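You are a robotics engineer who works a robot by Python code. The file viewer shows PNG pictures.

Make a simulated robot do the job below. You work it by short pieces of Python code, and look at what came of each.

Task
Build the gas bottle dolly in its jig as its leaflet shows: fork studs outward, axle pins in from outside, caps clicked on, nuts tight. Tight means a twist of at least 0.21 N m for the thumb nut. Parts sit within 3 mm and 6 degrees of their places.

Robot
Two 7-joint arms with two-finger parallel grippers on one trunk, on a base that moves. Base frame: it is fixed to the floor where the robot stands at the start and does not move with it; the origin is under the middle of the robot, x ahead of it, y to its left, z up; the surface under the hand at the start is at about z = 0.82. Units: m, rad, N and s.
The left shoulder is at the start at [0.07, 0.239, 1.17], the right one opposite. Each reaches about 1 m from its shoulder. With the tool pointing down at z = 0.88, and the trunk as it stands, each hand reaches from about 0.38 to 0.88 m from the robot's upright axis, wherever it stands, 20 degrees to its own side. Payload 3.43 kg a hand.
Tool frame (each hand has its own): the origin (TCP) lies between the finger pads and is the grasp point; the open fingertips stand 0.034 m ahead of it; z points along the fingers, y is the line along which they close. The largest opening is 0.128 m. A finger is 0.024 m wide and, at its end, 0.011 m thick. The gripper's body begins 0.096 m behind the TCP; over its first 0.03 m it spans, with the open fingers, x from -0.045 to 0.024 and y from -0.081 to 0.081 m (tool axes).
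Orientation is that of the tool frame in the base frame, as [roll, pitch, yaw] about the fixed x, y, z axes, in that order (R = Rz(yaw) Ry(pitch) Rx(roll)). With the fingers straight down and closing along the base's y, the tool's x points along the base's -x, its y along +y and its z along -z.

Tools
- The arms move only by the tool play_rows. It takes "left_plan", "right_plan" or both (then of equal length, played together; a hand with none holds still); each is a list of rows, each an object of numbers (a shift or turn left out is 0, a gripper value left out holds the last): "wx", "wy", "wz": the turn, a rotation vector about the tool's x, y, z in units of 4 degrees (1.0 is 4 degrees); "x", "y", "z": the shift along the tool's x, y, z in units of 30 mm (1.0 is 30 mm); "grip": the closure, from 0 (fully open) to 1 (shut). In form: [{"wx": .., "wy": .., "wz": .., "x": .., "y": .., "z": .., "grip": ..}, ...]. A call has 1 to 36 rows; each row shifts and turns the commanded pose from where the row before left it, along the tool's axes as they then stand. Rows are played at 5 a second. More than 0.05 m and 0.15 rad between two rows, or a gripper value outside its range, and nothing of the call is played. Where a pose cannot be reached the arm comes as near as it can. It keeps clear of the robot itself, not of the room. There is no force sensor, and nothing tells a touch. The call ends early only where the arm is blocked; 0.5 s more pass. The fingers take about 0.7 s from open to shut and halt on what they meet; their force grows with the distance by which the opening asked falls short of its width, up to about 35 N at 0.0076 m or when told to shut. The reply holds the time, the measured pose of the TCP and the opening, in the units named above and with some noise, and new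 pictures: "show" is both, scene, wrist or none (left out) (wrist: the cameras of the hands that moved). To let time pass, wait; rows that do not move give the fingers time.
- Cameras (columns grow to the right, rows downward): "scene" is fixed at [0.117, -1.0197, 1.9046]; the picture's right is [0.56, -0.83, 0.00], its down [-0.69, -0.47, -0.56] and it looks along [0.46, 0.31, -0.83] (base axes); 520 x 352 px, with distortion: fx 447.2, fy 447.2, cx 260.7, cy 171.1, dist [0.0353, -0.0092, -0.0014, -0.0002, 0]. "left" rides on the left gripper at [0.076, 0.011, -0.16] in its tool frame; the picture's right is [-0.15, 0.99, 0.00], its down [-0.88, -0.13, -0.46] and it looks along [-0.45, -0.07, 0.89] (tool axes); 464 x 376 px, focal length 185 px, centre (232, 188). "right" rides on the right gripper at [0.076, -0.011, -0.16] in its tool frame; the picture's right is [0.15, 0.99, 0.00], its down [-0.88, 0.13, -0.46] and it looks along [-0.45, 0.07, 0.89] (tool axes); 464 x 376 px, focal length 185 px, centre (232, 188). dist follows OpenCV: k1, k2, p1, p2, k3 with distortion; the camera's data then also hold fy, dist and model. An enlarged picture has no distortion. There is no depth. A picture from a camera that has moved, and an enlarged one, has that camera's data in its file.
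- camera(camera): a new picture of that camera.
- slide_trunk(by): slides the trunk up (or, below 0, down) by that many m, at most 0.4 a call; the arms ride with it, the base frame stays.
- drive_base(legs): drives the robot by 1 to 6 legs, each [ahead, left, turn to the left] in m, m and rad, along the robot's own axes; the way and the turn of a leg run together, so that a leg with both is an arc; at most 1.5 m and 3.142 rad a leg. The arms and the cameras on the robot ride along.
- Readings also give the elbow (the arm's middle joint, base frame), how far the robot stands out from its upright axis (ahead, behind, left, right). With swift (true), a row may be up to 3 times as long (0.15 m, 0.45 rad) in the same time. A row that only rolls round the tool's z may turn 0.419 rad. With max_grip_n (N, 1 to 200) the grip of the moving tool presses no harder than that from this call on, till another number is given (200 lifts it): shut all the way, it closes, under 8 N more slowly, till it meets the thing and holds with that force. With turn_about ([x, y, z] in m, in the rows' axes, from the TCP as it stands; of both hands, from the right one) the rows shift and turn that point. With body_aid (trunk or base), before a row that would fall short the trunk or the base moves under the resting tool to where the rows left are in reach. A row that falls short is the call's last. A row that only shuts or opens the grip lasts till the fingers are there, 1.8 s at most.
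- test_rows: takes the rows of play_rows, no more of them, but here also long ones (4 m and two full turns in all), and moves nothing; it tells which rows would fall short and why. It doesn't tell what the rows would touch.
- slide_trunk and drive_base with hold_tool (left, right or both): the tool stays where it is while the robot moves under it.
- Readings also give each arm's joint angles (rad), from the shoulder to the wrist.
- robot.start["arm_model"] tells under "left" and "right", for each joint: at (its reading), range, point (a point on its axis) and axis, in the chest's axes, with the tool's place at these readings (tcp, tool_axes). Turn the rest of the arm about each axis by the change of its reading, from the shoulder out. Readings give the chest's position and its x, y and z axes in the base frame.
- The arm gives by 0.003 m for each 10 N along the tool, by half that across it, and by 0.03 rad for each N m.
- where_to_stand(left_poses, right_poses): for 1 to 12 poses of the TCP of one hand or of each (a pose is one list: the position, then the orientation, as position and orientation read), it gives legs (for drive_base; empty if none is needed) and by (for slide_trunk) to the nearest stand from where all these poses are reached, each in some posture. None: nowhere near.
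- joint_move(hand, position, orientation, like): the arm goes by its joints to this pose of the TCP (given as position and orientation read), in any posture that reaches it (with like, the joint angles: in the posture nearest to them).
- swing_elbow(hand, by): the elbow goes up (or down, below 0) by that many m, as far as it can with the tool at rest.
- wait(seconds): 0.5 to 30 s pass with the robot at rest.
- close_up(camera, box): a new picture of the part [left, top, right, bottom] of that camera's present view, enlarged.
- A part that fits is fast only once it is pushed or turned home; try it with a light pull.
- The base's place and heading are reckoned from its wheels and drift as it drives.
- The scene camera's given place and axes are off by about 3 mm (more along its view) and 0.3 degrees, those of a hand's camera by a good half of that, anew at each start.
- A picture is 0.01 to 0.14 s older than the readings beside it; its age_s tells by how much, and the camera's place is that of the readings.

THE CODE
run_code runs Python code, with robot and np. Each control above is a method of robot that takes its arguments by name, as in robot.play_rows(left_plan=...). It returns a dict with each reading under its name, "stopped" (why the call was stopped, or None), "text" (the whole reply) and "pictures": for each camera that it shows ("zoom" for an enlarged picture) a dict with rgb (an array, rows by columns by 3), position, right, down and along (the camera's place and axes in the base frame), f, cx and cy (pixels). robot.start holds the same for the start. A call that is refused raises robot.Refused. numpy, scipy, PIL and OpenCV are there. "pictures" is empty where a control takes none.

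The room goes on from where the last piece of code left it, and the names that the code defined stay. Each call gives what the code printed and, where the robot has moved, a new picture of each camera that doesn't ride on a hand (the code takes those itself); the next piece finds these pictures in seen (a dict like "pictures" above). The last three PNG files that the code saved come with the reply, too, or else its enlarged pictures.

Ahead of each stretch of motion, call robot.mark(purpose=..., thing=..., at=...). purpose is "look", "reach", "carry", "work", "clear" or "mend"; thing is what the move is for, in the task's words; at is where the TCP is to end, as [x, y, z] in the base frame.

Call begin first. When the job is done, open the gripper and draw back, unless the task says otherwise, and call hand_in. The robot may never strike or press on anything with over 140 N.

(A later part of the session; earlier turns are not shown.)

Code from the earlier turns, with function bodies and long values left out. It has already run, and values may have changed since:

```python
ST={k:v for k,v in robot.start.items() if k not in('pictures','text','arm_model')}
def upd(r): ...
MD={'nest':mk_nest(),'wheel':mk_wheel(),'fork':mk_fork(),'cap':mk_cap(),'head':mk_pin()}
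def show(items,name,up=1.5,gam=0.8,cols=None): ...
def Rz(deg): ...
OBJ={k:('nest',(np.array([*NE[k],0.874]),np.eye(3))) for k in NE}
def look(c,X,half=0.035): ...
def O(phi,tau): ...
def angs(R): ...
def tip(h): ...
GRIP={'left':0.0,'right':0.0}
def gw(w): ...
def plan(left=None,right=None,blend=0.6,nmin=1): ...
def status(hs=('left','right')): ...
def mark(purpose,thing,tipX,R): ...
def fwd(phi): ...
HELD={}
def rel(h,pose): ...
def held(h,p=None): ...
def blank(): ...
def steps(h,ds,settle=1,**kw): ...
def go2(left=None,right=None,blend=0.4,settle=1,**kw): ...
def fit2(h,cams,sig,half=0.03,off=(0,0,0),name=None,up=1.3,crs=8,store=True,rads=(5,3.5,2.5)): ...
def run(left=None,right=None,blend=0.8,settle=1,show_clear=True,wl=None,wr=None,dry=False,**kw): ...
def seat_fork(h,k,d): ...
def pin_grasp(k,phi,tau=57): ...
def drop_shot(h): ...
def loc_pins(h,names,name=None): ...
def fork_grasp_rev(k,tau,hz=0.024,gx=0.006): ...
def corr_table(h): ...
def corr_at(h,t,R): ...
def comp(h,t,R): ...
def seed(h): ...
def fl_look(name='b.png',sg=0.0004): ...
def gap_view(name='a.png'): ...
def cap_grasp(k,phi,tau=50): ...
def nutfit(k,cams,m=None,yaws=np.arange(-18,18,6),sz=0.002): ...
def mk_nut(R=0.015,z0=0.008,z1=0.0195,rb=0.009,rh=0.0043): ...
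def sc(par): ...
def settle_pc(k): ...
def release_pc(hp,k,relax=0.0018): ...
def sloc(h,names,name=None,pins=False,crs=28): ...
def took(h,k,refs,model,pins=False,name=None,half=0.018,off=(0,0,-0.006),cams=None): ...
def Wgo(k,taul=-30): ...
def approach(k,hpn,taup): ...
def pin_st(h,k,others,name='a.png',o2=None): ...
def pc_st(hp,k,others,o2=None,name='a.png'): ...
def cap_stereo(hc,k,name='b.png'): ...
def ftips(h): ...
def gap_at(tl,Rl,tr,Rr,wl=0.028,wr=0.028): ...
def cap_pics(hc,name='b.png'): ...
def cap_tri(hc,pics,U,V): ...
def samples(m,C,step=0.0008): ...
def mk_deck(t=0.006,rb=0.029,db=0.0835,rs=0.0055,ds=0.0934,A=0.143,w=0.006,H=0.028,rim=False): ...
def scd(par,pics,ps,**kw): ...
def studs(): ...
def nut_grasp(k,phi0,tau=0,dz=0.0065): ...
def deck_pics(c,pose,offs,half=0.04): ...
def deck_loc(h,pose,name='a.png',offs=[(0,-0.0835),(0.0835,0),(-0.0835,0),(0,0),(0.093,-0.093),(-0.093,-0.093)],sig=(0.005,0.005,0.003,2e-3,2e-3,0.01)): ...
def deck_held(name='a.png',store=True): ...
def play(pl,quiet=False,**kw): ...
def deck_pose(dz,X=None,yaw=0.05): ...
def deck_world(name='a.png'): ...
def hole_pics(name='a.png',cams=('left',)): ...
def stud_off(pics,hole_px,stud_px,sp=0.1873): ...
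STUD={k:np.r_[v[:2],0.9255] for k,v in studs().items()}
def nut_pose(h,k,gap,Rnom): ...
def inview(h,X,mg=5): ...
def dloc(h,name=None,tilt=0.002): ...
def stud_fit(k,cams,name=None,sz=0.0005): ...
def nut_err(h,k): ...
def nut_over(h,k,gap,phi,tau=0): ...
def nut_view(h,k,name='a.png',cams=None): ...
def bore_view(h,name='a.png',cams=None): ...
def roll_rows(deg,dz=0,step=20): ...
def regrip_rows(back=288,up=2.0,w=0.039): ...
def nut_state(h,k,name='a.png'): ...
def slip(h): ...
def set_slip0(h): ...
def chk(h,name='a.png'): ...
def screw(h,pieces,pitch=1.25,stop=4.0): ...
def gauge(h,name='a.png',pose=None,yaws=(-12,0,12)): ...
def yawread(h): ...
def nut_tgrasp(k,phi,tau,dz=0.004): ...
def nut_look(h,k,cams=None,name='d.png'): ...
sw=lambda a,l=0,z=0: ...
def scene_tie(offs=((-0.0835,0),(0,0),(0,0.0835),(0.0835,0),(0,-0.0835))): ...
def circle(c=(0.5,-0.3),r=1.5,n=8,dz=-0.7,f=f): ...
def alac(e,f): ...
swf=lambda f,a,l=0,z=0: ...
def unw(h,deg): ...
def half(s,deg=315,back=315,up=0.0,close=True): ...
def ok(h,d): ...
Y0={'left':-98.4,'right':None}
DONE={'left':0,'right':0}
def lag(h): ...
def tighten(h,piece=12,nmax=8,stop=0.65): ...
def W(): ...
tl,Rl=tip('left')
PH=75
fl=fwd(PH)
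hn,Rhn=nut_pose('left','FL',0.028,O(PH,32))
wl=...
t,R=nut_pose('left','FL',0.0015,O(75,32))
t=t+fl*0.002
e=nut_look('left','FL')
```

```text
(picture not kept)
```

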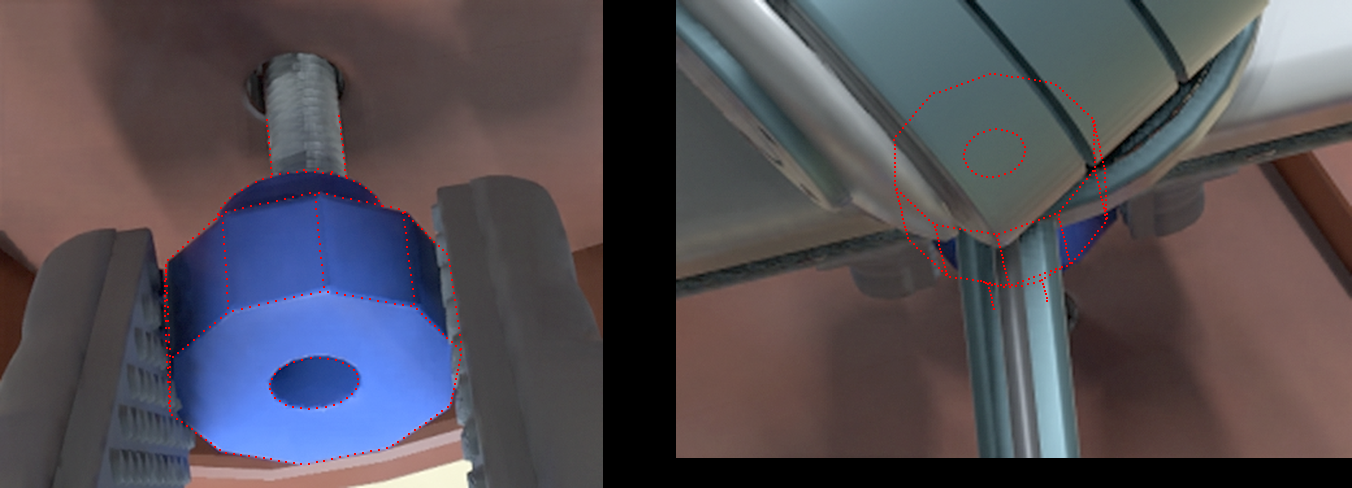

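```python
t,R=tip('left')
mark('carry','thumb nut',t+[0,0,-0.005],R)
steps('left',[swf(fl,1.3,1.4,-1.5),swf(fl,0,0,-1.7),swf(fl,0,0,-1.6)])
e=nut_look('left','FL');alac(e,fl)
```

```text
left tip [ 0.7311 -0.1051  0.9359] [74.7  32.31  0.13] open 0.0267 q [ 1.98  0.59 -2.17  1.92 -1.65  1.61 -0.51] elb [0.57 0.04 1.3 ]
  dloc left [147, 129, 99] med 0.79 deck seen off by [ 1.55 -1.16 -0.77] shot [-1.7 -1.3  0.6 -0.2 -0.3  4.6]
  fit n [239] med px 0.58
  held n2 shift(tool,mm) [-0.05 -0.01  0.05] turn(tool,deg) [ 0.   -0.13 -0.04]
nut bottom - stud tip [ 0.44  1.42 -1.97] tilt [ 0.15 -0.19] yaw 100.4 hand [74.96 32.3   0.11] open 0.0267 j7 -0.51
  along 1.48 across -0.05 z -1.97
at 506 s; pictures: scene, z.png, d.png
```

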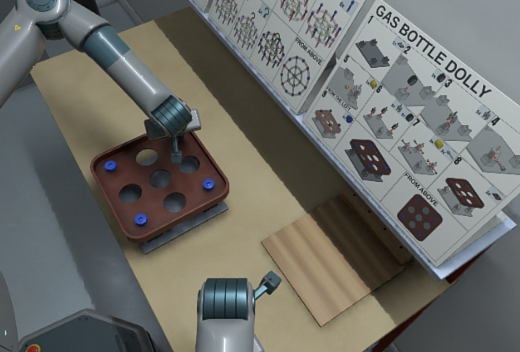

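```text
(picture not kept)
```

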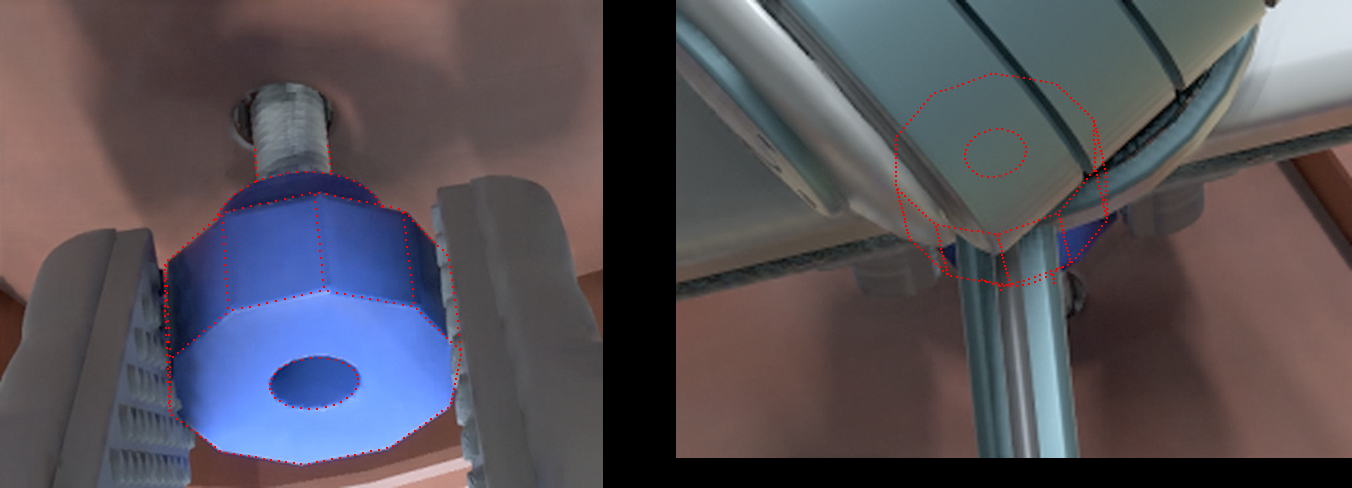

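```python
t,R=tip('left')
mark('carry','thumb nut',t+[0,0,-0.0097],R)
steps('left',[swf(fl,0.2,0,-1.1),swf(fl,0,0,-1.1)])
e=nut_look('left','FL');alac(e,fl)
```

```text
left tip [ 0.7311 -0.1057  0.9321] [74.75 32.18  0.18] open 0.0267 q [ 1.97  0.59 -2.17  1.92 -1.65  1.61 -0.51] elb [0.57 0.04 1.3 ]
  dloc left [143, 132, 103] med 0.69 deck seen off by [ 1.09 -2.03 -1.42] shot [-1.3 -0.5  1.2 -0.1 -0.4  4.5]
  fit n [235] med px 0.60
  held n2 shift(tool,mm) [0.   0.06 0.04] turn(tool,deg) [-0.03 -0.03 -0.03]
nut bottom - stud tip [ 0.74  1.7  -5.11] tilt [ 0.23 -0.12] yaw 100.5 hand [75.01 32.18  0.16] open 0.0267 j7 -0.51
  along 1.83 across -0.28 z -5.11
at 507 s; pictures: scene, z.png, d.png
```

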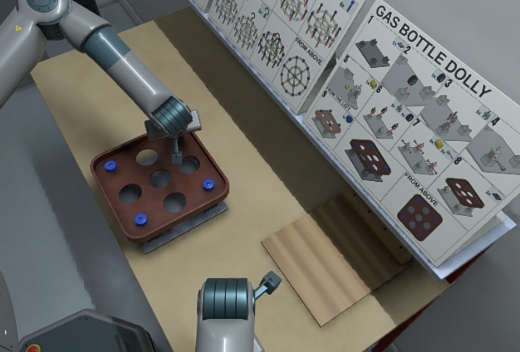

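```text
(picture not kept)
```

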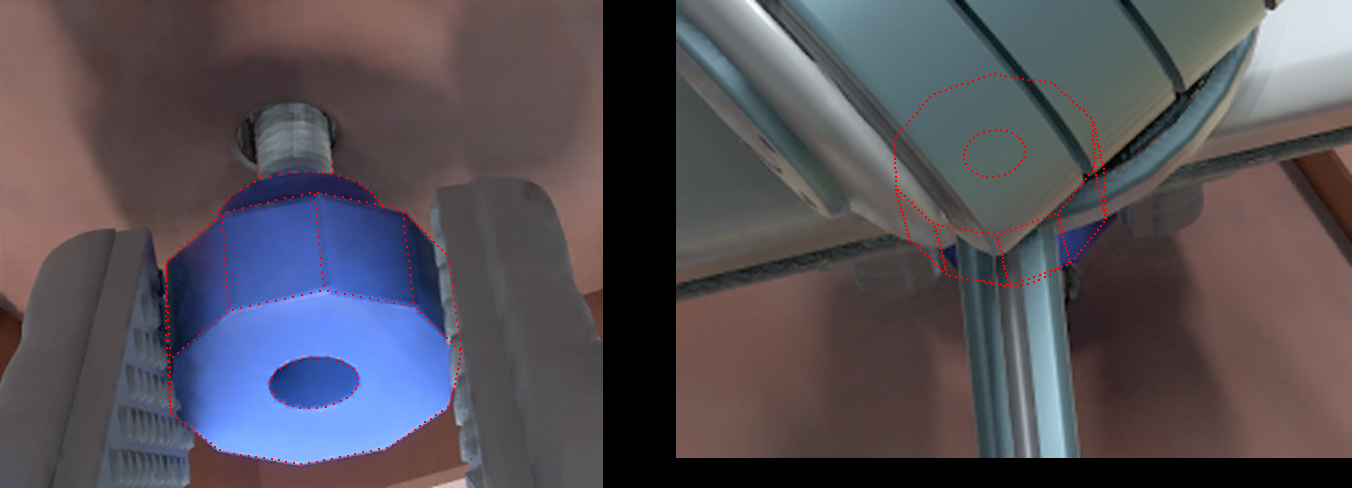

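```python
t,R=tip('left')
mark('carry','thumb nut',t+[0,0,-0.0066],R)
steps('left',[swf(fl,0,0,-2.4),swf(fl,0,0,-2.4),swf(fl,0,0,-1.9)])
e=nut_look('left','FL');alac(e,fl)
```

```text
left tip [ 0.7305 -0.105   0.9263] [74.83 32.24  0.08] open 0.0267 q [ 1.96  0.59 -2.18  1.92 -1.66  1.6  -0.5 ] elb [0.57 0.04 1.3 ]
  dloc left [144, 129, 101] med 0.64 deck seen off by [ 0.94 -1.81 -1.56] shot [-1.2 -0.7  1.4 -0.1 -0.3  3.8]
  fit n [239] med px 0.64
  held n2 shift(tool,mm) [-0.03 -0.06  0.03] turn(tool,deg) [ 0.05 -0.06  0.08]
nut bottom - stud tip [  0.45   2.19 -10.76] tilt [ 0.1 -0.2] yaw 100.5 hand [75.04 32.24  0.06] open 0.0267 j7 -0.50
  along 2.24 across 0.13 z -10.76
at 508 s; pictures: scene, z.png, d.png
```

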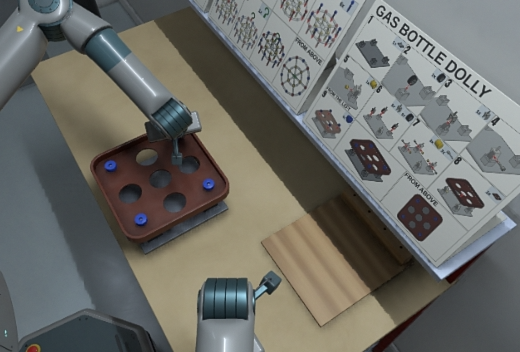

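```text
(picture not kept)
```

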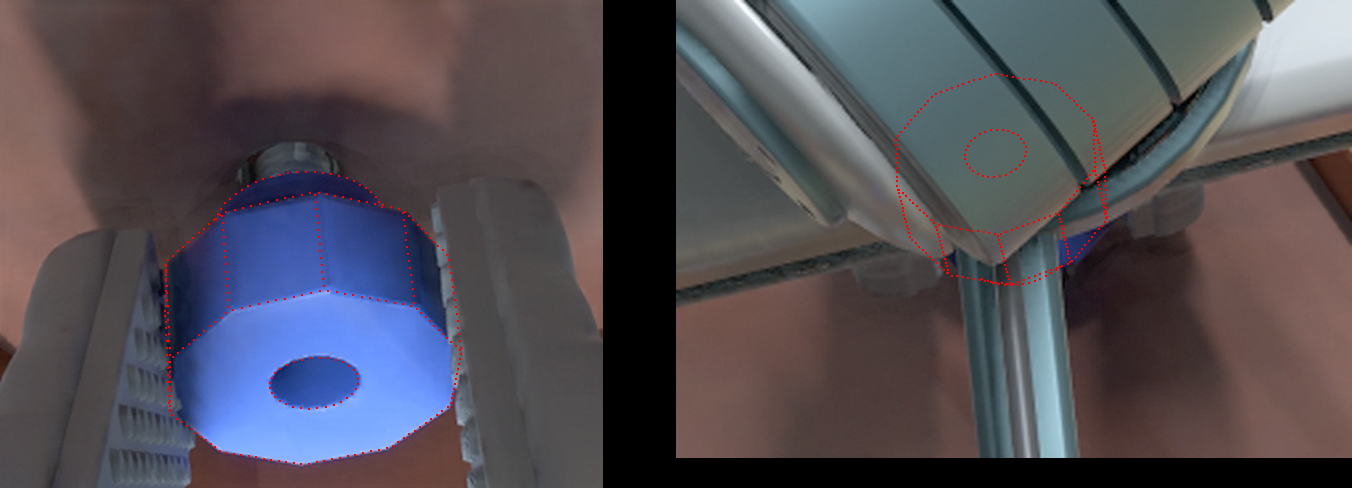

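```python
X,Rn=held('left');Xn=X-fl*0.002;Xn[2]=STUD['FL'][2]-0.0117
print(X,Xn,STUD['FL'],OBJ.get('NNL'),OBJ.get('NFR'))
t,R=tip('left');c=Xn.copy()
wl=[(t+[0,0,-0.001],R,0.0267),(t+[0,0,-0.001],R,0.036),(t+[0,0,0.025],R,0.038),
    (c+[0,0,0.040],O(90,25),0.039),(c+[0,0,0.045],O(150,8),0.039),(c+[0,0,0.042],O(215,0),0.039),(c+[0,0,0.033],O(283,0),0.039)]
```

```text
[ 0.7283 -0.1069  0.9166] [ 0.7278 -0.1088  0.9156] [ 0.7279 -0.1091  0.9273] ('nut', (array([ 0.542 , -0.1096,  0.9114]), array([[ 0.9974,  0.0716,  0.0002],
       [-0.0716,  0.9974,  0.0025],
       [-0.    , -0.0025,  1.    ]]))) ('nut', (array([ 0.7289, -0.2946,  0.9114]), array([[ 0.9999, -0.017 ,  0.0007],
       [ 0.017 ,  0.9999,  0.0034],
       [-0.0007, -0.0034,  1.    ]])))
at 508 s; pictures: none, as the robot has not moved
```

```python
OBJ['NFL']=('nut',(Xn,Rz(np.degrees(np.arctan2(Rn[1,0],Rn[0,0])))))
hn=HELD.pop('left')
wl=[(t+[0,0,-0.001],R,None),(t+[0,0,-0.001],R,0.036),(t+[0,0,0.025],R,0.038),
    (c+[0,0,0.040],O(90,25),0.039),(c+[0,0,0.045],O(150,8),0.039),(c+[0,0,0.042],O(215,0),0.039),(c+[0,0,0.033],O(283,0),0.039)]
run(wl,dry=True)
pl=plan(wl,None,0.8);print(len(pl['left_plan']));print(np.round([[r[k] for k in('x','y','z','wx','wy','wz','grip')] for r in pl['left_plan'][:8]],2))
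```

```text
left: -3:NFL2/999 -1:NFL2/999 9:NFL0/999 13:NFL0/999 15:NFL0/999 17:NFL0/999 19:NFL2/999 21:NFL0/999 23:deck2/999 23:NFL0/999 23:NFL0/999 22:deck0/999 22:NFL0/999 22:NFL0/999 21:NFL0/999 19:NFL0/999 18:NFL0/999 16:NFL0/999 14:NFL0/999 13:NFL0/999
test 31 rows: every row is in reach
31
[[-0.03 -0.   -0.05 -0.    0.   -0.    1.  ]
 [-0.19 -0.01 -0.3  -0.12  0.12 -0.23  0.71]
 [-0.22 -0.04 -0.34 -0.51  0.52 -0.94  0.7 ]
 [-0.08 -0.05 -0.11 -0.77  0.77 -1.51  0.7 ]
 [-0.05 -0.05 -0.04 -0.69  0.64 -1.7   0.7 ]
 [-0.05 -0.04 -0.02 -0.56  0.51 -1.81  0.7 ]
 [-0.05 -0.04 -0.02 -0.54  0.49 -1.83  0.7 ]
 [-0.05 -0.04 -0.02 -0.54  0.49 -1.83  0.7 ]]
at 508 s; pictures: scene
```

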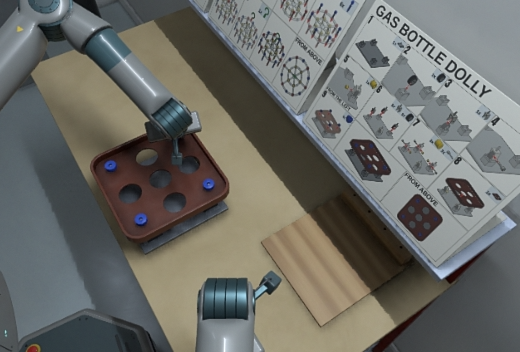

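```python
mark('carry','thumb nut',t+[0,0,-0.001],R)
x=R.T@np.array([0,0,-1.0])*1e-3/0.03
play({'left_plan':[dict(x=float(x[0]),y=float(x[1]),z=float(x[2])),dict(grip=gw(0.036))]})
mark('reach','thumb nut',c+[0,0,0.033],O(283,0))
run(wl[2:],show_clear=False)
dloc('left',name=None);d,pn=gauge('left',pose=OBJ['NFL'][1]);print(pn[0],ST['left_joint angles'])
```

```text
left tip [ 0.7297 -0.1051  0.925 ] [74.74 32.3  -0.  ] open 0.0358 q [ 1.96  0.59 -2.18  1.92 -1.66  1.6  -0.5 ] elb [0.57 0.04 1.3 ]
test 31 rows: every row is in reach
left tip [ 0.7281 -0.1092  0.9494] [-76.73   0.42  -0.12] open 0.0399 q [ 2.1   0.84 -2.22  1.82 -1.28  1.26  2.71] elb [0.5  0.13 1.31]
  dloc left [53, 46, 101, 125] med 0.63 deck seen off by [1.06 1.26 1.1 ] shot [-2.2 -3.6 -1.3 -0.2  0.5  1.3]
  gauge: tip 8.60 mm under top; fit 166; in hand [ 2.68  2.65 34.1 ] nut yaw mod 36: 27.1
[ 0.7278 -0.1098  0.914 ] [2.103, 0.84, -2.22, 1.815, -1.276, 1.265, 2.71]
at 515 s; pictures: scene, z.png, a.png
```

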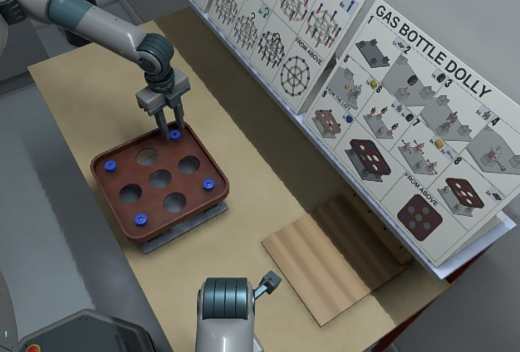

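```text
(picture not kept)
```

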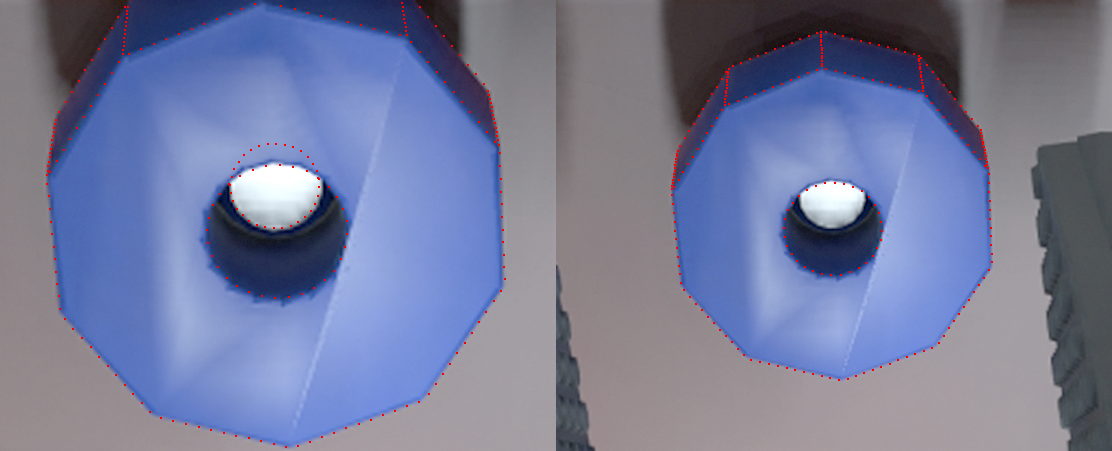

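```python
OBJ['NFL']=('nut',pn)
t,R=tip('left');tt=pn[0]+[0,0,0.005]
mark('reach','thumb nut',tt,O(283,0))
go2(left=[(np.r_[tt[:2],t[2]-0.008],O(283,0),None,0.4),(tt,O(283,0),None,0.4)])
dloc('left',name=None);d,pn=gauge('left',pose=OBJ['NFL'][1]);print(pn[0],ST['left_joint angles'],tip('left')[0])
```

```text
left tip [ 0.7304 -0.1051  0.9197] [-77.34   0.07   0.15] open 0.0399 q [ 2.06  0.84 -2.23  1.82 -1.32  1.22  2.72] elb [0.51 0.13 1.3 ]
  dloc left [43, 21, 86, 116] med 0.65 deck seen off by [1.13 1.83 0.27] shot [-3.1 -4.  -0.2  0.3 -0.3  4.6]
  gauge: tip 8.70 mm under top; fit 172; in hand [-1.08  0.1   4.98] nut yaw mod 36: 26.8
[ 0.728  -0.11    0.9145] [2.056, 0.841, -2.234, 1.819, -1.325, 1.223, 2.716] [ 0.7277 -0.109   0.9194]
at 516 s; pictures: scene, z.png, a.png
```

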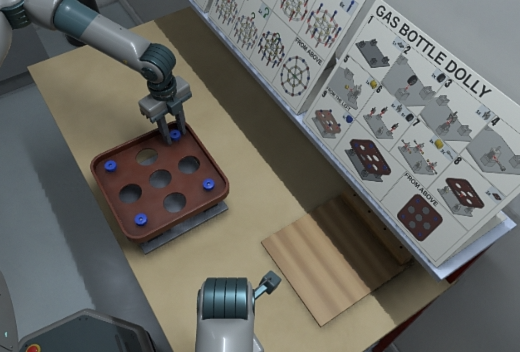

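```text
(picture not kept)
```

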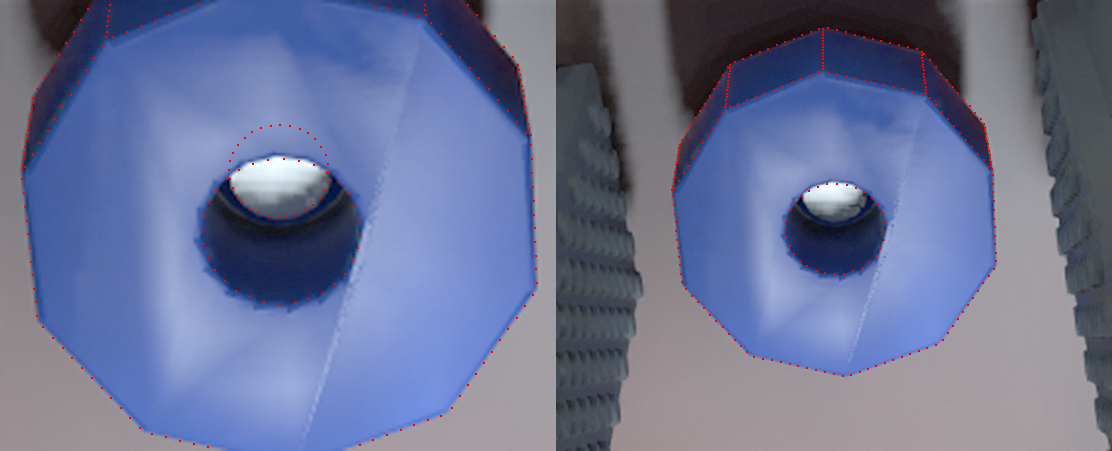

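```python
t,R=tip('left')
mark('work','thumb nut',t+[0,0,-0.0024],R)
play({'left_plan':[dict(x=-1.0/30,y=0.1/30),dict(grip=1.0)]},max_grip_n=20)
d,pn=gauge('left',pose=pn,name=None);HELD['left']=('n2',MD['nut'],rel('left',pn))
play({'left_plan':[dict(z=1.2/30)]*2})
chk('left')
```

```text
left tip [ 0.7303 -0.1061  0.9198] [-77.29   0.04   0.01] open 0.0289 q [ 2.05  0.84 -2.23  1.82 -1.32  1.23  2.71] elb [0.51 0.13 1.3 ]
  gauge: tip 11.95 mm under top; fit 74; in hand [-2.07 -1.52  5.43] nut yaw mod 36: 28.6
left tip [ 0.7309 -0.1054  0.9198] [-77.33  -0.12  -0.02] open 0.0292 q [ 2.05  0.83 -2.23  1.81 -1.32  1.23  2.72] elb [0.51 0.13 1.3 ]
  gauge: tip 8.55 mm under top; fit 154; in hand [0.07 0.11 4.85] nut yaw mod 36: 26.6
  slip 176.0 open 0.0292 j7 2.72 hand [-77.33  -0.12  -0.02]
at 518 s; pictures: scene, z.png, a.png
```

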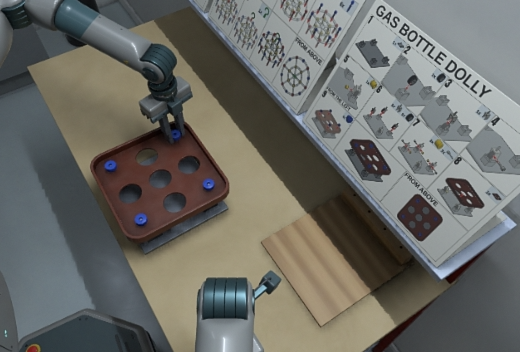

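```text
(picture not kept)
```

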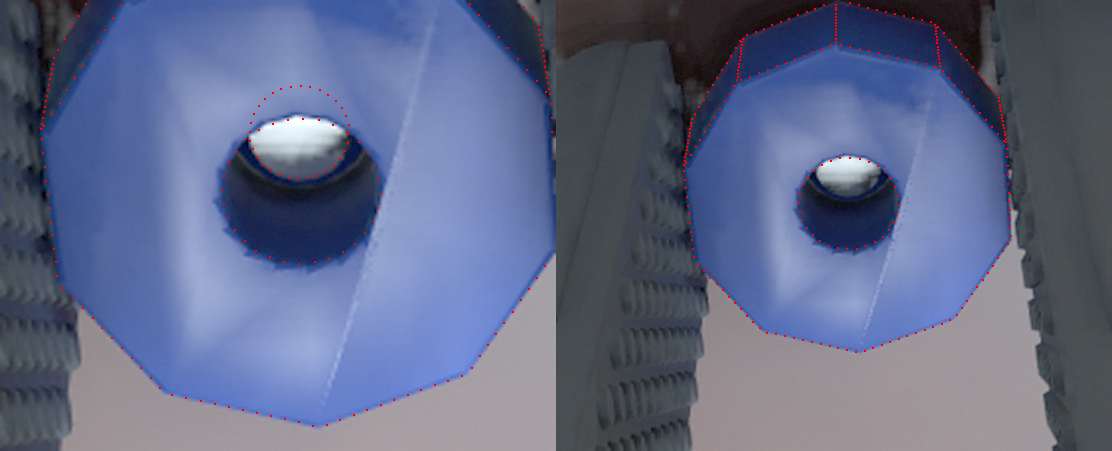

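```python
t,R=tip('left')
mark('work','thumb nut',t+[0,0,-0.0011],R)
play({'left_plan':roll_rows(315,1.1,step=22.5)})
chk('left')
```

```text
left tip [ 0.7312 -0.1061  0.918 ] [-32.03   0.     0.19] open 0.0292 q [ 1.82  0.91 -1.89  1.82 -1.45  1.42 -2.74] elb [0.51 0.15 1.24]
  gauge: tip 7.35 mm under top; fit 149; in hand [0.11 0.07 4.81] nut yaw mod 36: 35.4
  slip 175.5 open 0.0292 j7 -2.74 hand [-32.03   0.     0.19]
at 521 s; pictures: scene, a.png
```

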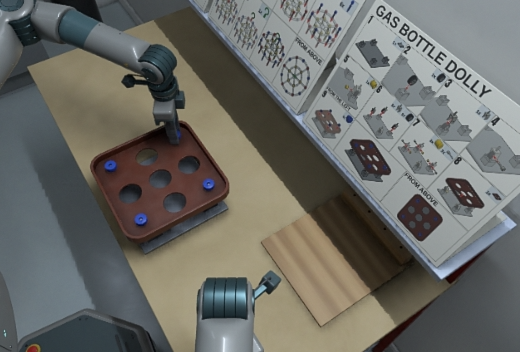

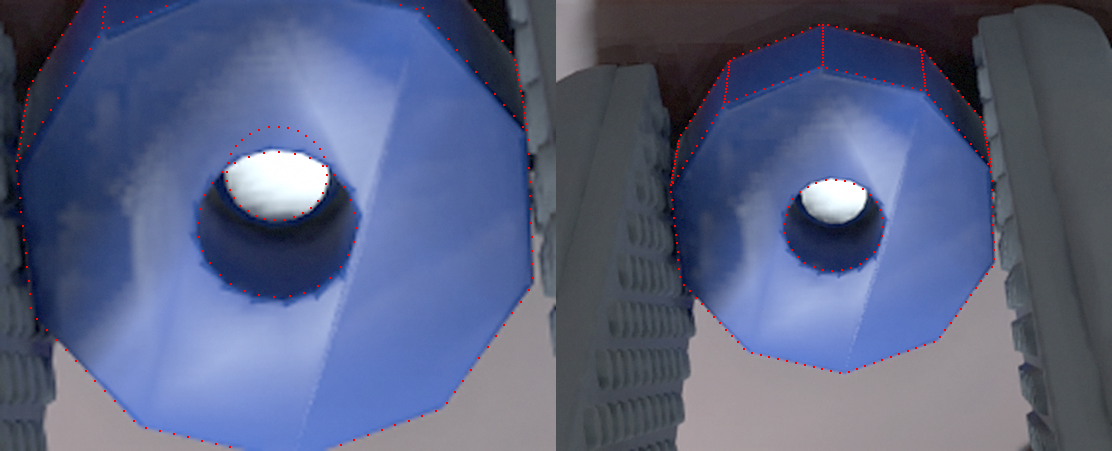

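```python
am=robot.start['arm_model']['left'];print(am.keys() if hasattr(am,'keys') else type(am))
try:print([j['range'] for j in am['joints']])
except Exception as ex:print(str(am)[:600])
r=robot.test_rows(left_plan=roll_rows(-319.5,0,step=23.9)+roll_rows(319.5,1.1,step=22.9));print(r['text'][:400])
```

```text
dict_keys(['at', 'range', 'point', 'axis', 'slides', 'tcp', 'tool_axes'])
{'at': [1.85912, 0.06981, -1.38946, 1.34163, -1.33064, 1.82387, -1.81305], 'range': [[-1.15192, 2.96706], [-0.40143, 2.56563], [-2.56563, 2.56563], [0.03491, 2.51327], [-2.86234, 2.86234], [-2.00713, 2.00713], [-3.00197, 3.00197]], 'point': [[0.0659, 0.1656, 0.0003], [0.0659, 0.2418, 0.0001], [0.1887, 0.2508, 0.037], [0.4756, 0.2399, 0.1293], [0.5307, 0.1483, 0.1644], [0.5835, -0.0667, 0.2227], [0.5838, -0.0668, 0.1677]], 'axis': [[0.0, -1.0, 0.002], [-0.2877, 0.0019, 0.9577], [-0.9554, -0.0704, -0.2868], [0.295, -0.1818, -0.938], [-0.2306, 0.9392, -0.2546], [0.9708, 0.2398, 0.0052], [-0.0061,
every row is in reach
at 521 s; pictures: scene
```

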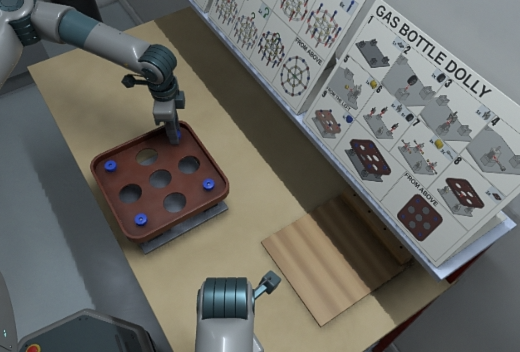

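```python
t,R=tip('left');TOT=315
mark('work','thumb nut',t+[0,0,-0.0011],R)
play({'left_plan':regrip_rows(319.5,2.0)+roll_rows(320,1.1,step=22.9)});unw('left',319.5);TOT+=320
d=chk('left');print(TOT)
```

```text
left tip [ 0.7311 -0.1063  0.9173] [-33.1   -0.25   0.16] open 0.0287 q [ 1.83  0.91 -1.89  1.81 -1.45  1.42 -2.76] elb [0.51 0.15 1.24]
  gauge: tip 6.25 mm under top; fit 146; in hand [0.6  0.04 5.21] nut yaw mod 36: 3.1
  slip -143.8 open 0.0287 j7 -2.76 hand [-33.1   -0.25   0.16]
635
at 529 s; pictures: scene, a.png
```

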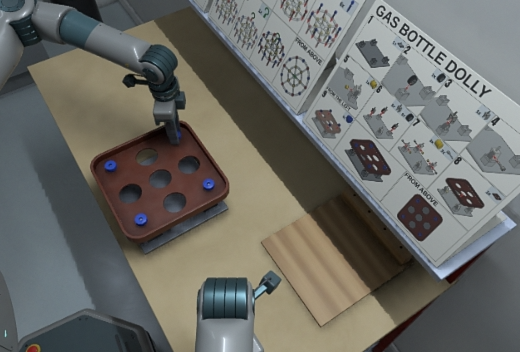

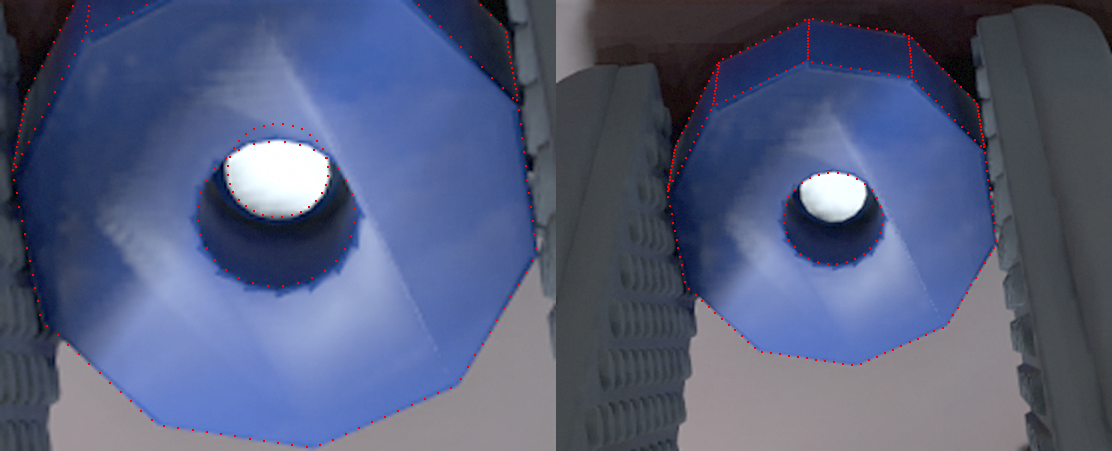

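```python
t,R=tip('left')
mark('work','thumb nut',t+[0,0,-0.0022],R)
play({'left_plan':regrip_rows(324,0.0)[1:]+roll_rows(322,1.1,step=23.1)});unw('left',324);TOT+=322
d=chk('left',None);print(TOT)
if 4.7<d*1e3<5.6:
    play({'left_plan':regrip_rows(324,0.0)[1:]+roll_rows(322,1.1,step=23.1)});unw('left',324);TOT+=322
    d=chk('left');print(TOT)
```

```text
left tip [ 0.7315 -0.1071  0.9132] [-30.96   0.14   0.3 ] open 0.0276 q [ 1.82  0.91 -1.89  1.82 -1.46  1.41 -2.71] elb [0.51 0.15 1.24]
  gauge: tip 5.00 mm under top; fit 123; in hand [ 0.98 -0.    4.11] nut yaw mod 36: 5.8
  slip -107.2 open 0.0276 j7 -2.71 hand [-30.96   0.14   0.3 ]
957
left tip [ 0.7314 -0.1064  0.914 ] [-28.65   0.3   -0.07] open 0.0271 q [ 1.82  0.92 -1.89  1.82 -1.46  1.41 -2.68] elb [0.51 0.15 1.23]
  gauge: tip 3.90 mm under top; fit 122; in hand [0.2  0.02 4.16] nut yaw mod 36: 10.0
  slip -69.3 open 0.0271 j7 -2.68 hand [-28.65   0.3   -0.07]
1279
at 545 s; pictures: scene, z.png, a.png
```

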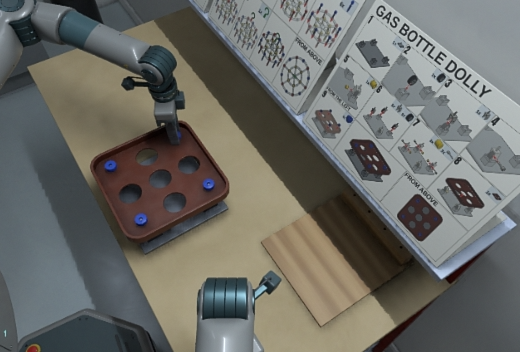

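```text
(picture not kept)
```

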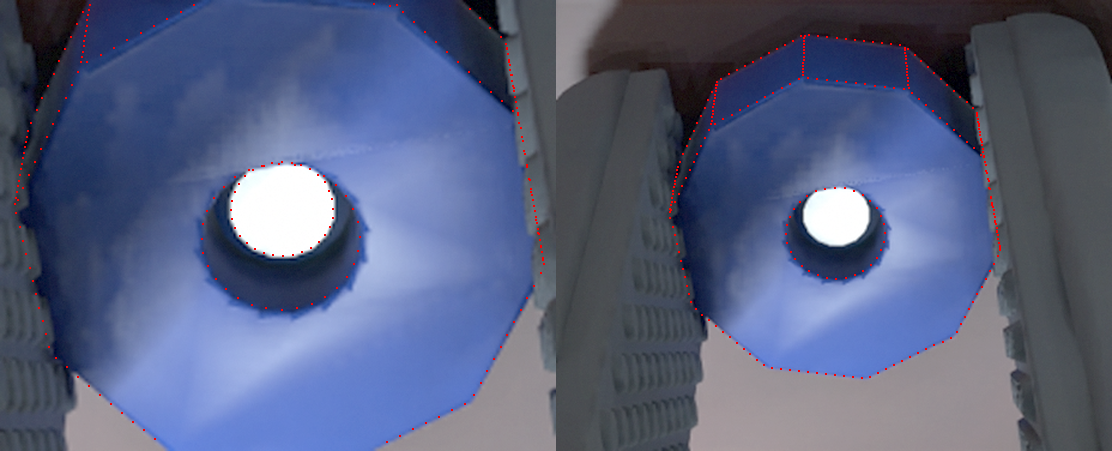

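```python
t,R=tip('left')
mark('work','thumb nut',t+[0,0,-0.0006],R)
play({'left_plan':[dict(grip=gw(0.039))]+roll_rows(-252,0,step=23.9)+[{}]},max_grip_n=200);unw('left',252)
Y0['left']=angs(tip('left')[1])[0];DONE['left']=0
play({'left_plan':[dict(grip=1.0)]+roll_rows(156,0.54,step=22.5)});DONE['left']=156
d=chk('left');print('lag',lag('left'))
```

```text
left tip [ 0.732  -0.1057  0.9146] [-136.86   -0.28   -0.28] open 0.0391 q [ 1.96  0.87 -2.09  1.82 -1.39  1.3   1.7 ] elb [0.51 0.14 1.27]
left tip [ 0.7308 -0.1071  0.9133] [67.21  0.04 -0.13] open 0.0285 q [ 1.86  0.9  -1.96  1.82 -1.44  1.37 -1.01] elb [0.51 0.15 1.24]
  gauge: tip 3.65 mm under top; fit 157; in hand [0.12 0.13 4.16] nut yaw mod 36: 33.8
  slip 38.6 open 0.0285 j7 -1.01 hand [67.21  0.04 -0.13]
lag 0.06999999999993634
at 551 s; pictures: scene, a.png
```

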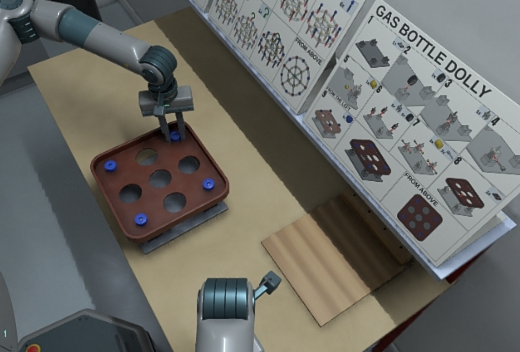

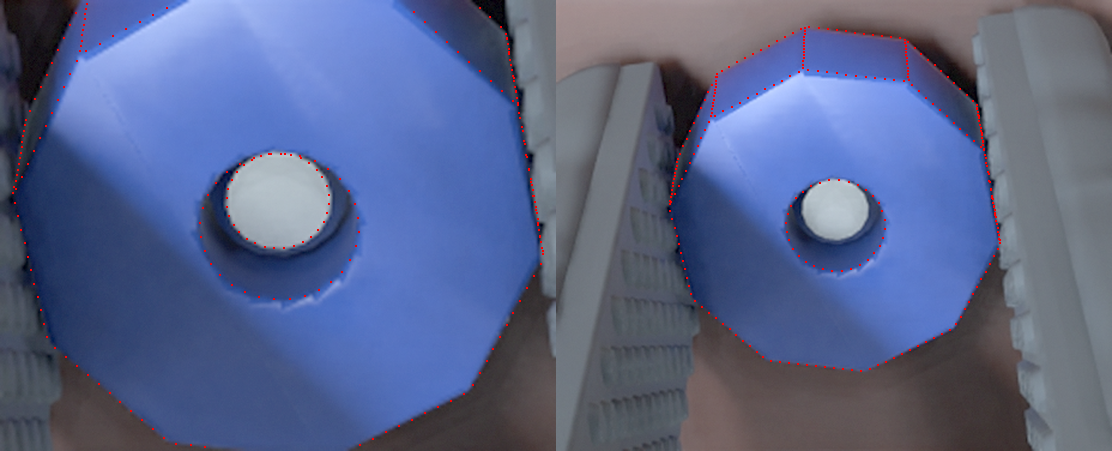

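```python
t,R=tip('left')
mark('work','thumb nut',t+[0,0,-0.0002],R)
play({'left_plan':roll_rows(24,0.08,step=12.1)},quiet=True);DONE['left']+=24
d=chk('left',None);print('lag',lag('left'))
if lag('left')<0.85:tighten('left',stop=0.85)
```

```text
gauge: tip 3.65 mm under top; fit 140; in hand [0.14 0.15 4.15] nut yaw mod 36: 10.0
  slip 38.7 open 0.0285 j7 -1.42 hand [43.3   0.16 -0.14]
lag 0.16000000000008185
  gauge: tip 3.60 mm under top; fit 150; in hand [0.09 0.13 4.3 ] nut yaw mod 36: 34.5
  slip 38.8 open 0.0285 j7 -1.63 hand [31.62  0.29 -0.12]
   turned 192 lag 0.48 slip 0.1
  gauge: tip 3.45 mm under top; fit 144; in hand [0.71 0.14 4.32] nut yaw mod 36: 31.8
  slip 48.2 open 0.0289 j7 -1.84 hand [19.56  0.28 -0.13]
   turned 204 lag 0.42 slip 9.5
at 554 s; pictures: scene, z.png, b.png
```

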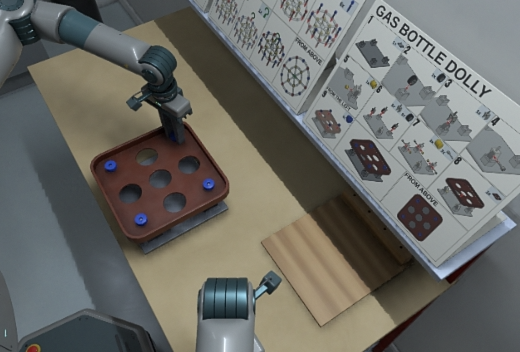

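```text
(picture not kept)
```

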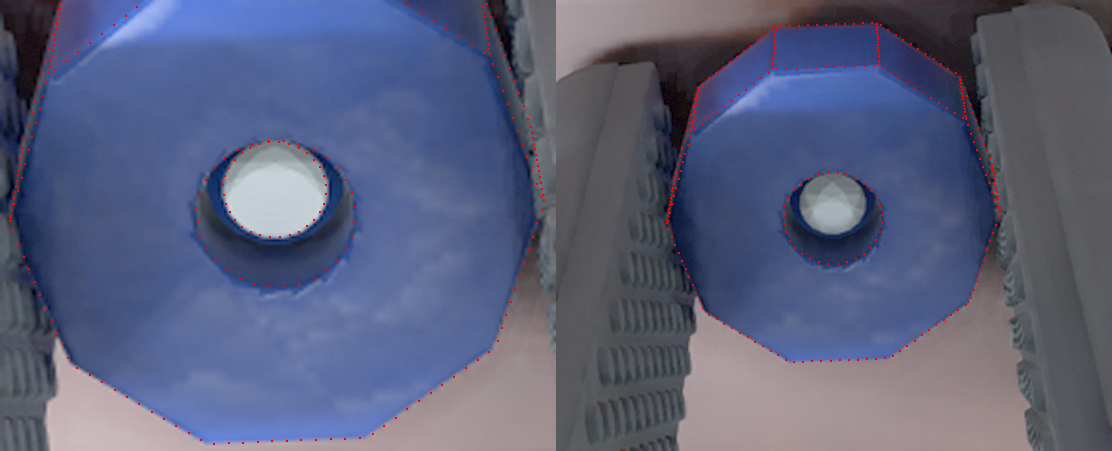

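```python
def avg(h,n=12):
    A=[];J=[];W=[]
    for i in range(n):
        upd(robot.camera(h));A.append(lag(h));J.append(ST[h+'_joint angles'][6]);W.append(ST[h+'_opening'])
    print('lag mean %.2f sd %.2f'%(np.mean(A),np.std(A)),'j7 %.4f'%np.mean(J),'open %.4f'%np.mean(W));return np.mean(A)
a1=avg('left');print(GRIP,ST.keys());blank()
```

```text
Traceback (most recent call last):
  File "code292", line 6, in <module>
    a1=avg('left');print(GRIP,ST.keys());blank()
  File "code292", line 4, in avg
    upd(robot.camera(h));A.append(lag(h));J.append(ST[h+'_joint angles'][6]);W.append(ST[h+'_opening'])
        ~~~~~~~~~~~~^^^
TypeError: Robot.__getattr__.<locals>.call() takes 0 positional arguments but 1 was given
at 554 s; pictures: none, as the robot has not moved
```

```python
def avg(h,n=12):
    A=[];J=[];W=[]
    for i in range(n):
        upd(robot.camera(camera=h));A.append(lag(h));J.append(ST[h+'_joint angles'][6]);W.append(ST[h+'_opening'])
    print('lag mean %.2f sd %.2f'%(np.mean(A),np.std(A)),'j7 %.4f'%np.mean(J),'open %.4f'%np.mean(W));return np.mean(A)
a1=avg('left');print(GRIP,ST.keys());blank()
```

```text
lag mean 0.42 sd 0.00 j7 -1.8360 open 0.0289
{'left': 1.0, 'right': 0.6875} dict_keys(['stopped', 'clock', 'left_position', 'left_orientation', 'left_opening', 'left_joint angles', 'left_elbow', 'right_position', 'right_orientation', 'right_opening', 'right_joint angles', 'right_elbow', 'trunk travel left (down, up)', 'robot x, y, heading', 'stands out', 'chest position', 'chest axes', "left joints allow a turn about the tool's z of", "right joints allow a turn about the tool's z of", 'taken'])
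at 554 s; pictures: z.png
```

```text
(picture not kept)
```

```python
t,R=tip('left')
mark('work','thumb nut',t+[0,0,-0.001],R)
play({'left_plan':[dict(grip=gw(0.037)),dict(wz=-6.4/4,z=0.5/30,x=0.3/30),dict(wz=-6.4/4,z=0.5/30)]},max_grip_n=200);unw('left',12.4)
Y0['left']=angs(tip('left')[1])[0];DONE['left']=0;print('free lag vs old',Y0['left']-(19.14+12.8))
play({'left_plan':[dict(grip=1.0),{}]},max_grip_n=200)
d=chk('left');print('lag',lag('left'))
```

```text
left tip [ 0.7308 -0.1058  0.9139] [31.9   0.2   0.01] open 0.0368 q [ 1.83  0.91 -1.92  1.82 -1.45  1.4  -1.62] elb [0.51 0.15 1.24]
free lag vs old -0.0400000000000027
left tip [ 0.7306 -0.1061  0.9138] [31.96  0.12  0.03] open 0.0282 q [ 1.83  0.91 -1.92  1.82 -1.45  1.4  -1.62] elb [0.51 0.15 1.24]
  gauge: tip 3.60 mm under top; fit 148; in hand [0.39 0.15 3.36] nut yaw mod 36: 31.9
  slip 36.0 open 0.0282 j7 -1.62 hand [31.96  0.12  0.03]
lag 0.060000000000002274
at 556 s; pictures: scene, a.png
```

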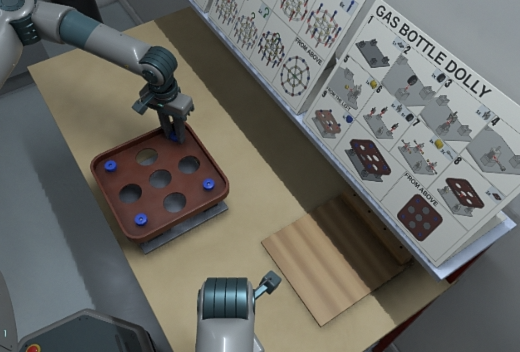

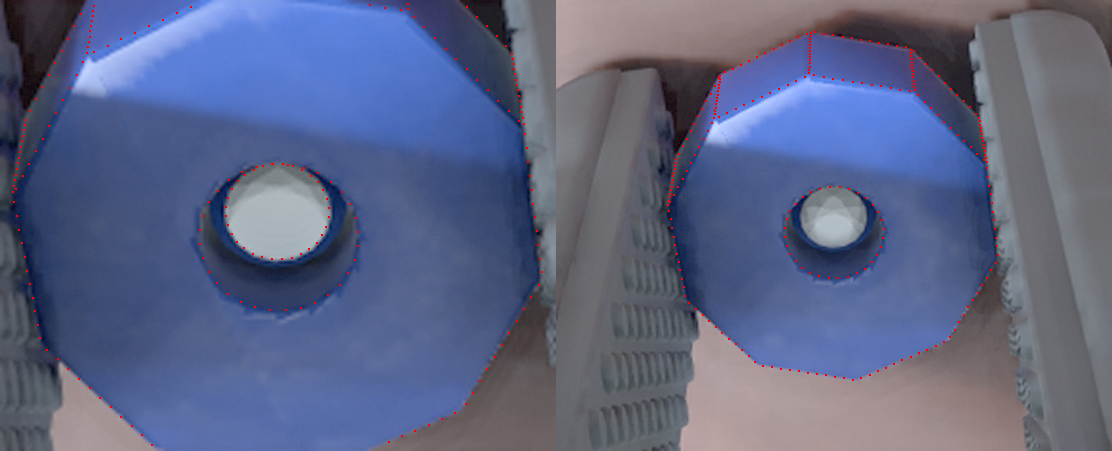

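```python
t,R=tip('left')
mark('work','thumb nut',t,R)
tighten('left',piece=4,nmax=4,stop=0.85)
```

```text
gauge: tip 3.50 mm under top; fit 154; in hand [0.54 0.08 3.22] nut yaw mod 36: 29.1
  slip 36.1 open 0.0283 j7 -1.67 hand [28.97  0.04  0.04]
   turned 4 lag 1.07 slip 0.1
at 557 s; pictures: scene, b.png
```

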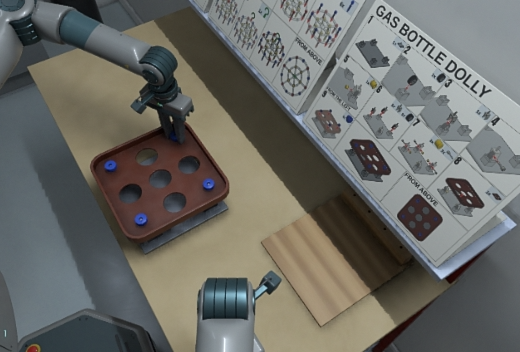

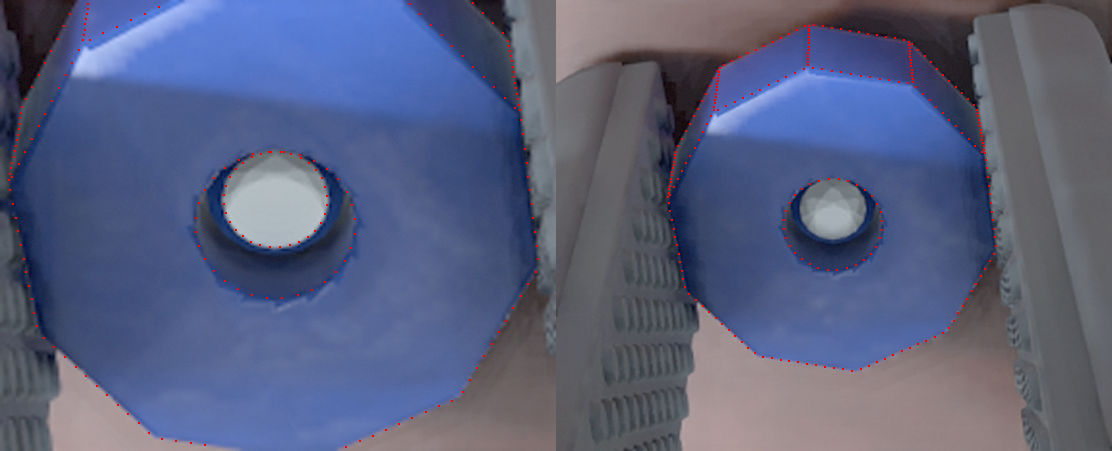

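```python
for ph in (0,30,60,90,-90,180):
    R_=O(ph,0);print(ph,'cam off',np.round(R_@[0.076,0.011,-0.194],3),'along',np.round(R_@[-0.45,-0.07,0.89],2))
print(OBJ.keys())
```

```text
0 cam off [-0.076  0.011  0.194] along [ 0.45 -0.07 -0.89]
30 cam off [-0.071 -0.028  0.194] along [ 0.42  0.16 -0.89]
60 cam off [-0.048 -0.06   0.194] along [ 0.29  0.35 -0.89]
90 cam off [-0.011 -0.076  0.194] along [ 0.07  0.45 -0.89]
-90 cam off [0.011 0.076 0.194] along [-0.07 -0.45 -0.89]
180 cam off [ 0.076 -0.011  0.194] along [-0.45  0.07 -0.89]
dict_keys(['NR', 'FR', 'NL', 'FL', 'WNR', 'FNR', 'PNR', 'CNR', 'WNL', 'WFR', 'FNL', 'FFR', 'WFL', 'FFL', 'PFR', 'CFR', 'PNL', 'CNL', 'PFL', 'CFL', 'deck', 'NNR', 'rack', 'NNL', 'NFR', 'NFL'])
at 557 s; pictures: none, as the robot has not moved
```

```python
X,Rn=held('left');OBJ['NFL']=('nut',(np.r_[X[:2],0.9114],Rn));HELD.pop('left')
t,R=tip('left');end=np.array([0.56,0.15,0.99]);Re=O(-15,0)
mark('clear','thumb nut',end,Re)
play({'left_plan':[dict(wz=-0.27),dict(grip=gw(0.04))]},quiet=True)
wl=[(t+[0,0,0.045],O(29,0),0.04),(t+[-0.04,0.06,0.07],O(18,0),0.04),(end,Re,0.04)]
run(wl)
```

```text
left: 3:deck0/999 3:deck0/999 29:deck0/999 48:deck0/999 52:deck2/999 97:deck3/999 130:deck3/999 138:deck3/999
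test 11 rows: every row is in reach
left tip [0.5572 0.1502 0.9891] [-14.94   0.07  -0.49] open 0.0395 q [ 2.13  1.61 -1.85  2.02 -1.47  1.82 -2.89] elb [0.26 0.28 1.17]
at 561 s; pictures: scene
```

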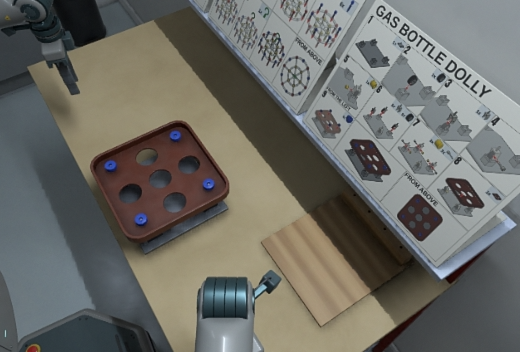

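```python
C0=np.array([0.635,-0.202,0.89])
ps=[look('scene',C0,0.17),look('left',np.array([0.635,-0.11,0.875]),0.14),look('right',np.array([0.635,-0.30,0.875]),0.14)]
show([(ps[0],)],'a.png',up=2,gam=0.7);show([(ps[1],)],'b.png',up=2,gam=0.6);show([(ps[2],)],'d.png',up=2,gam=0.6)
```

```text
at 561 s; pictures: a.png, b.png, d.png
```

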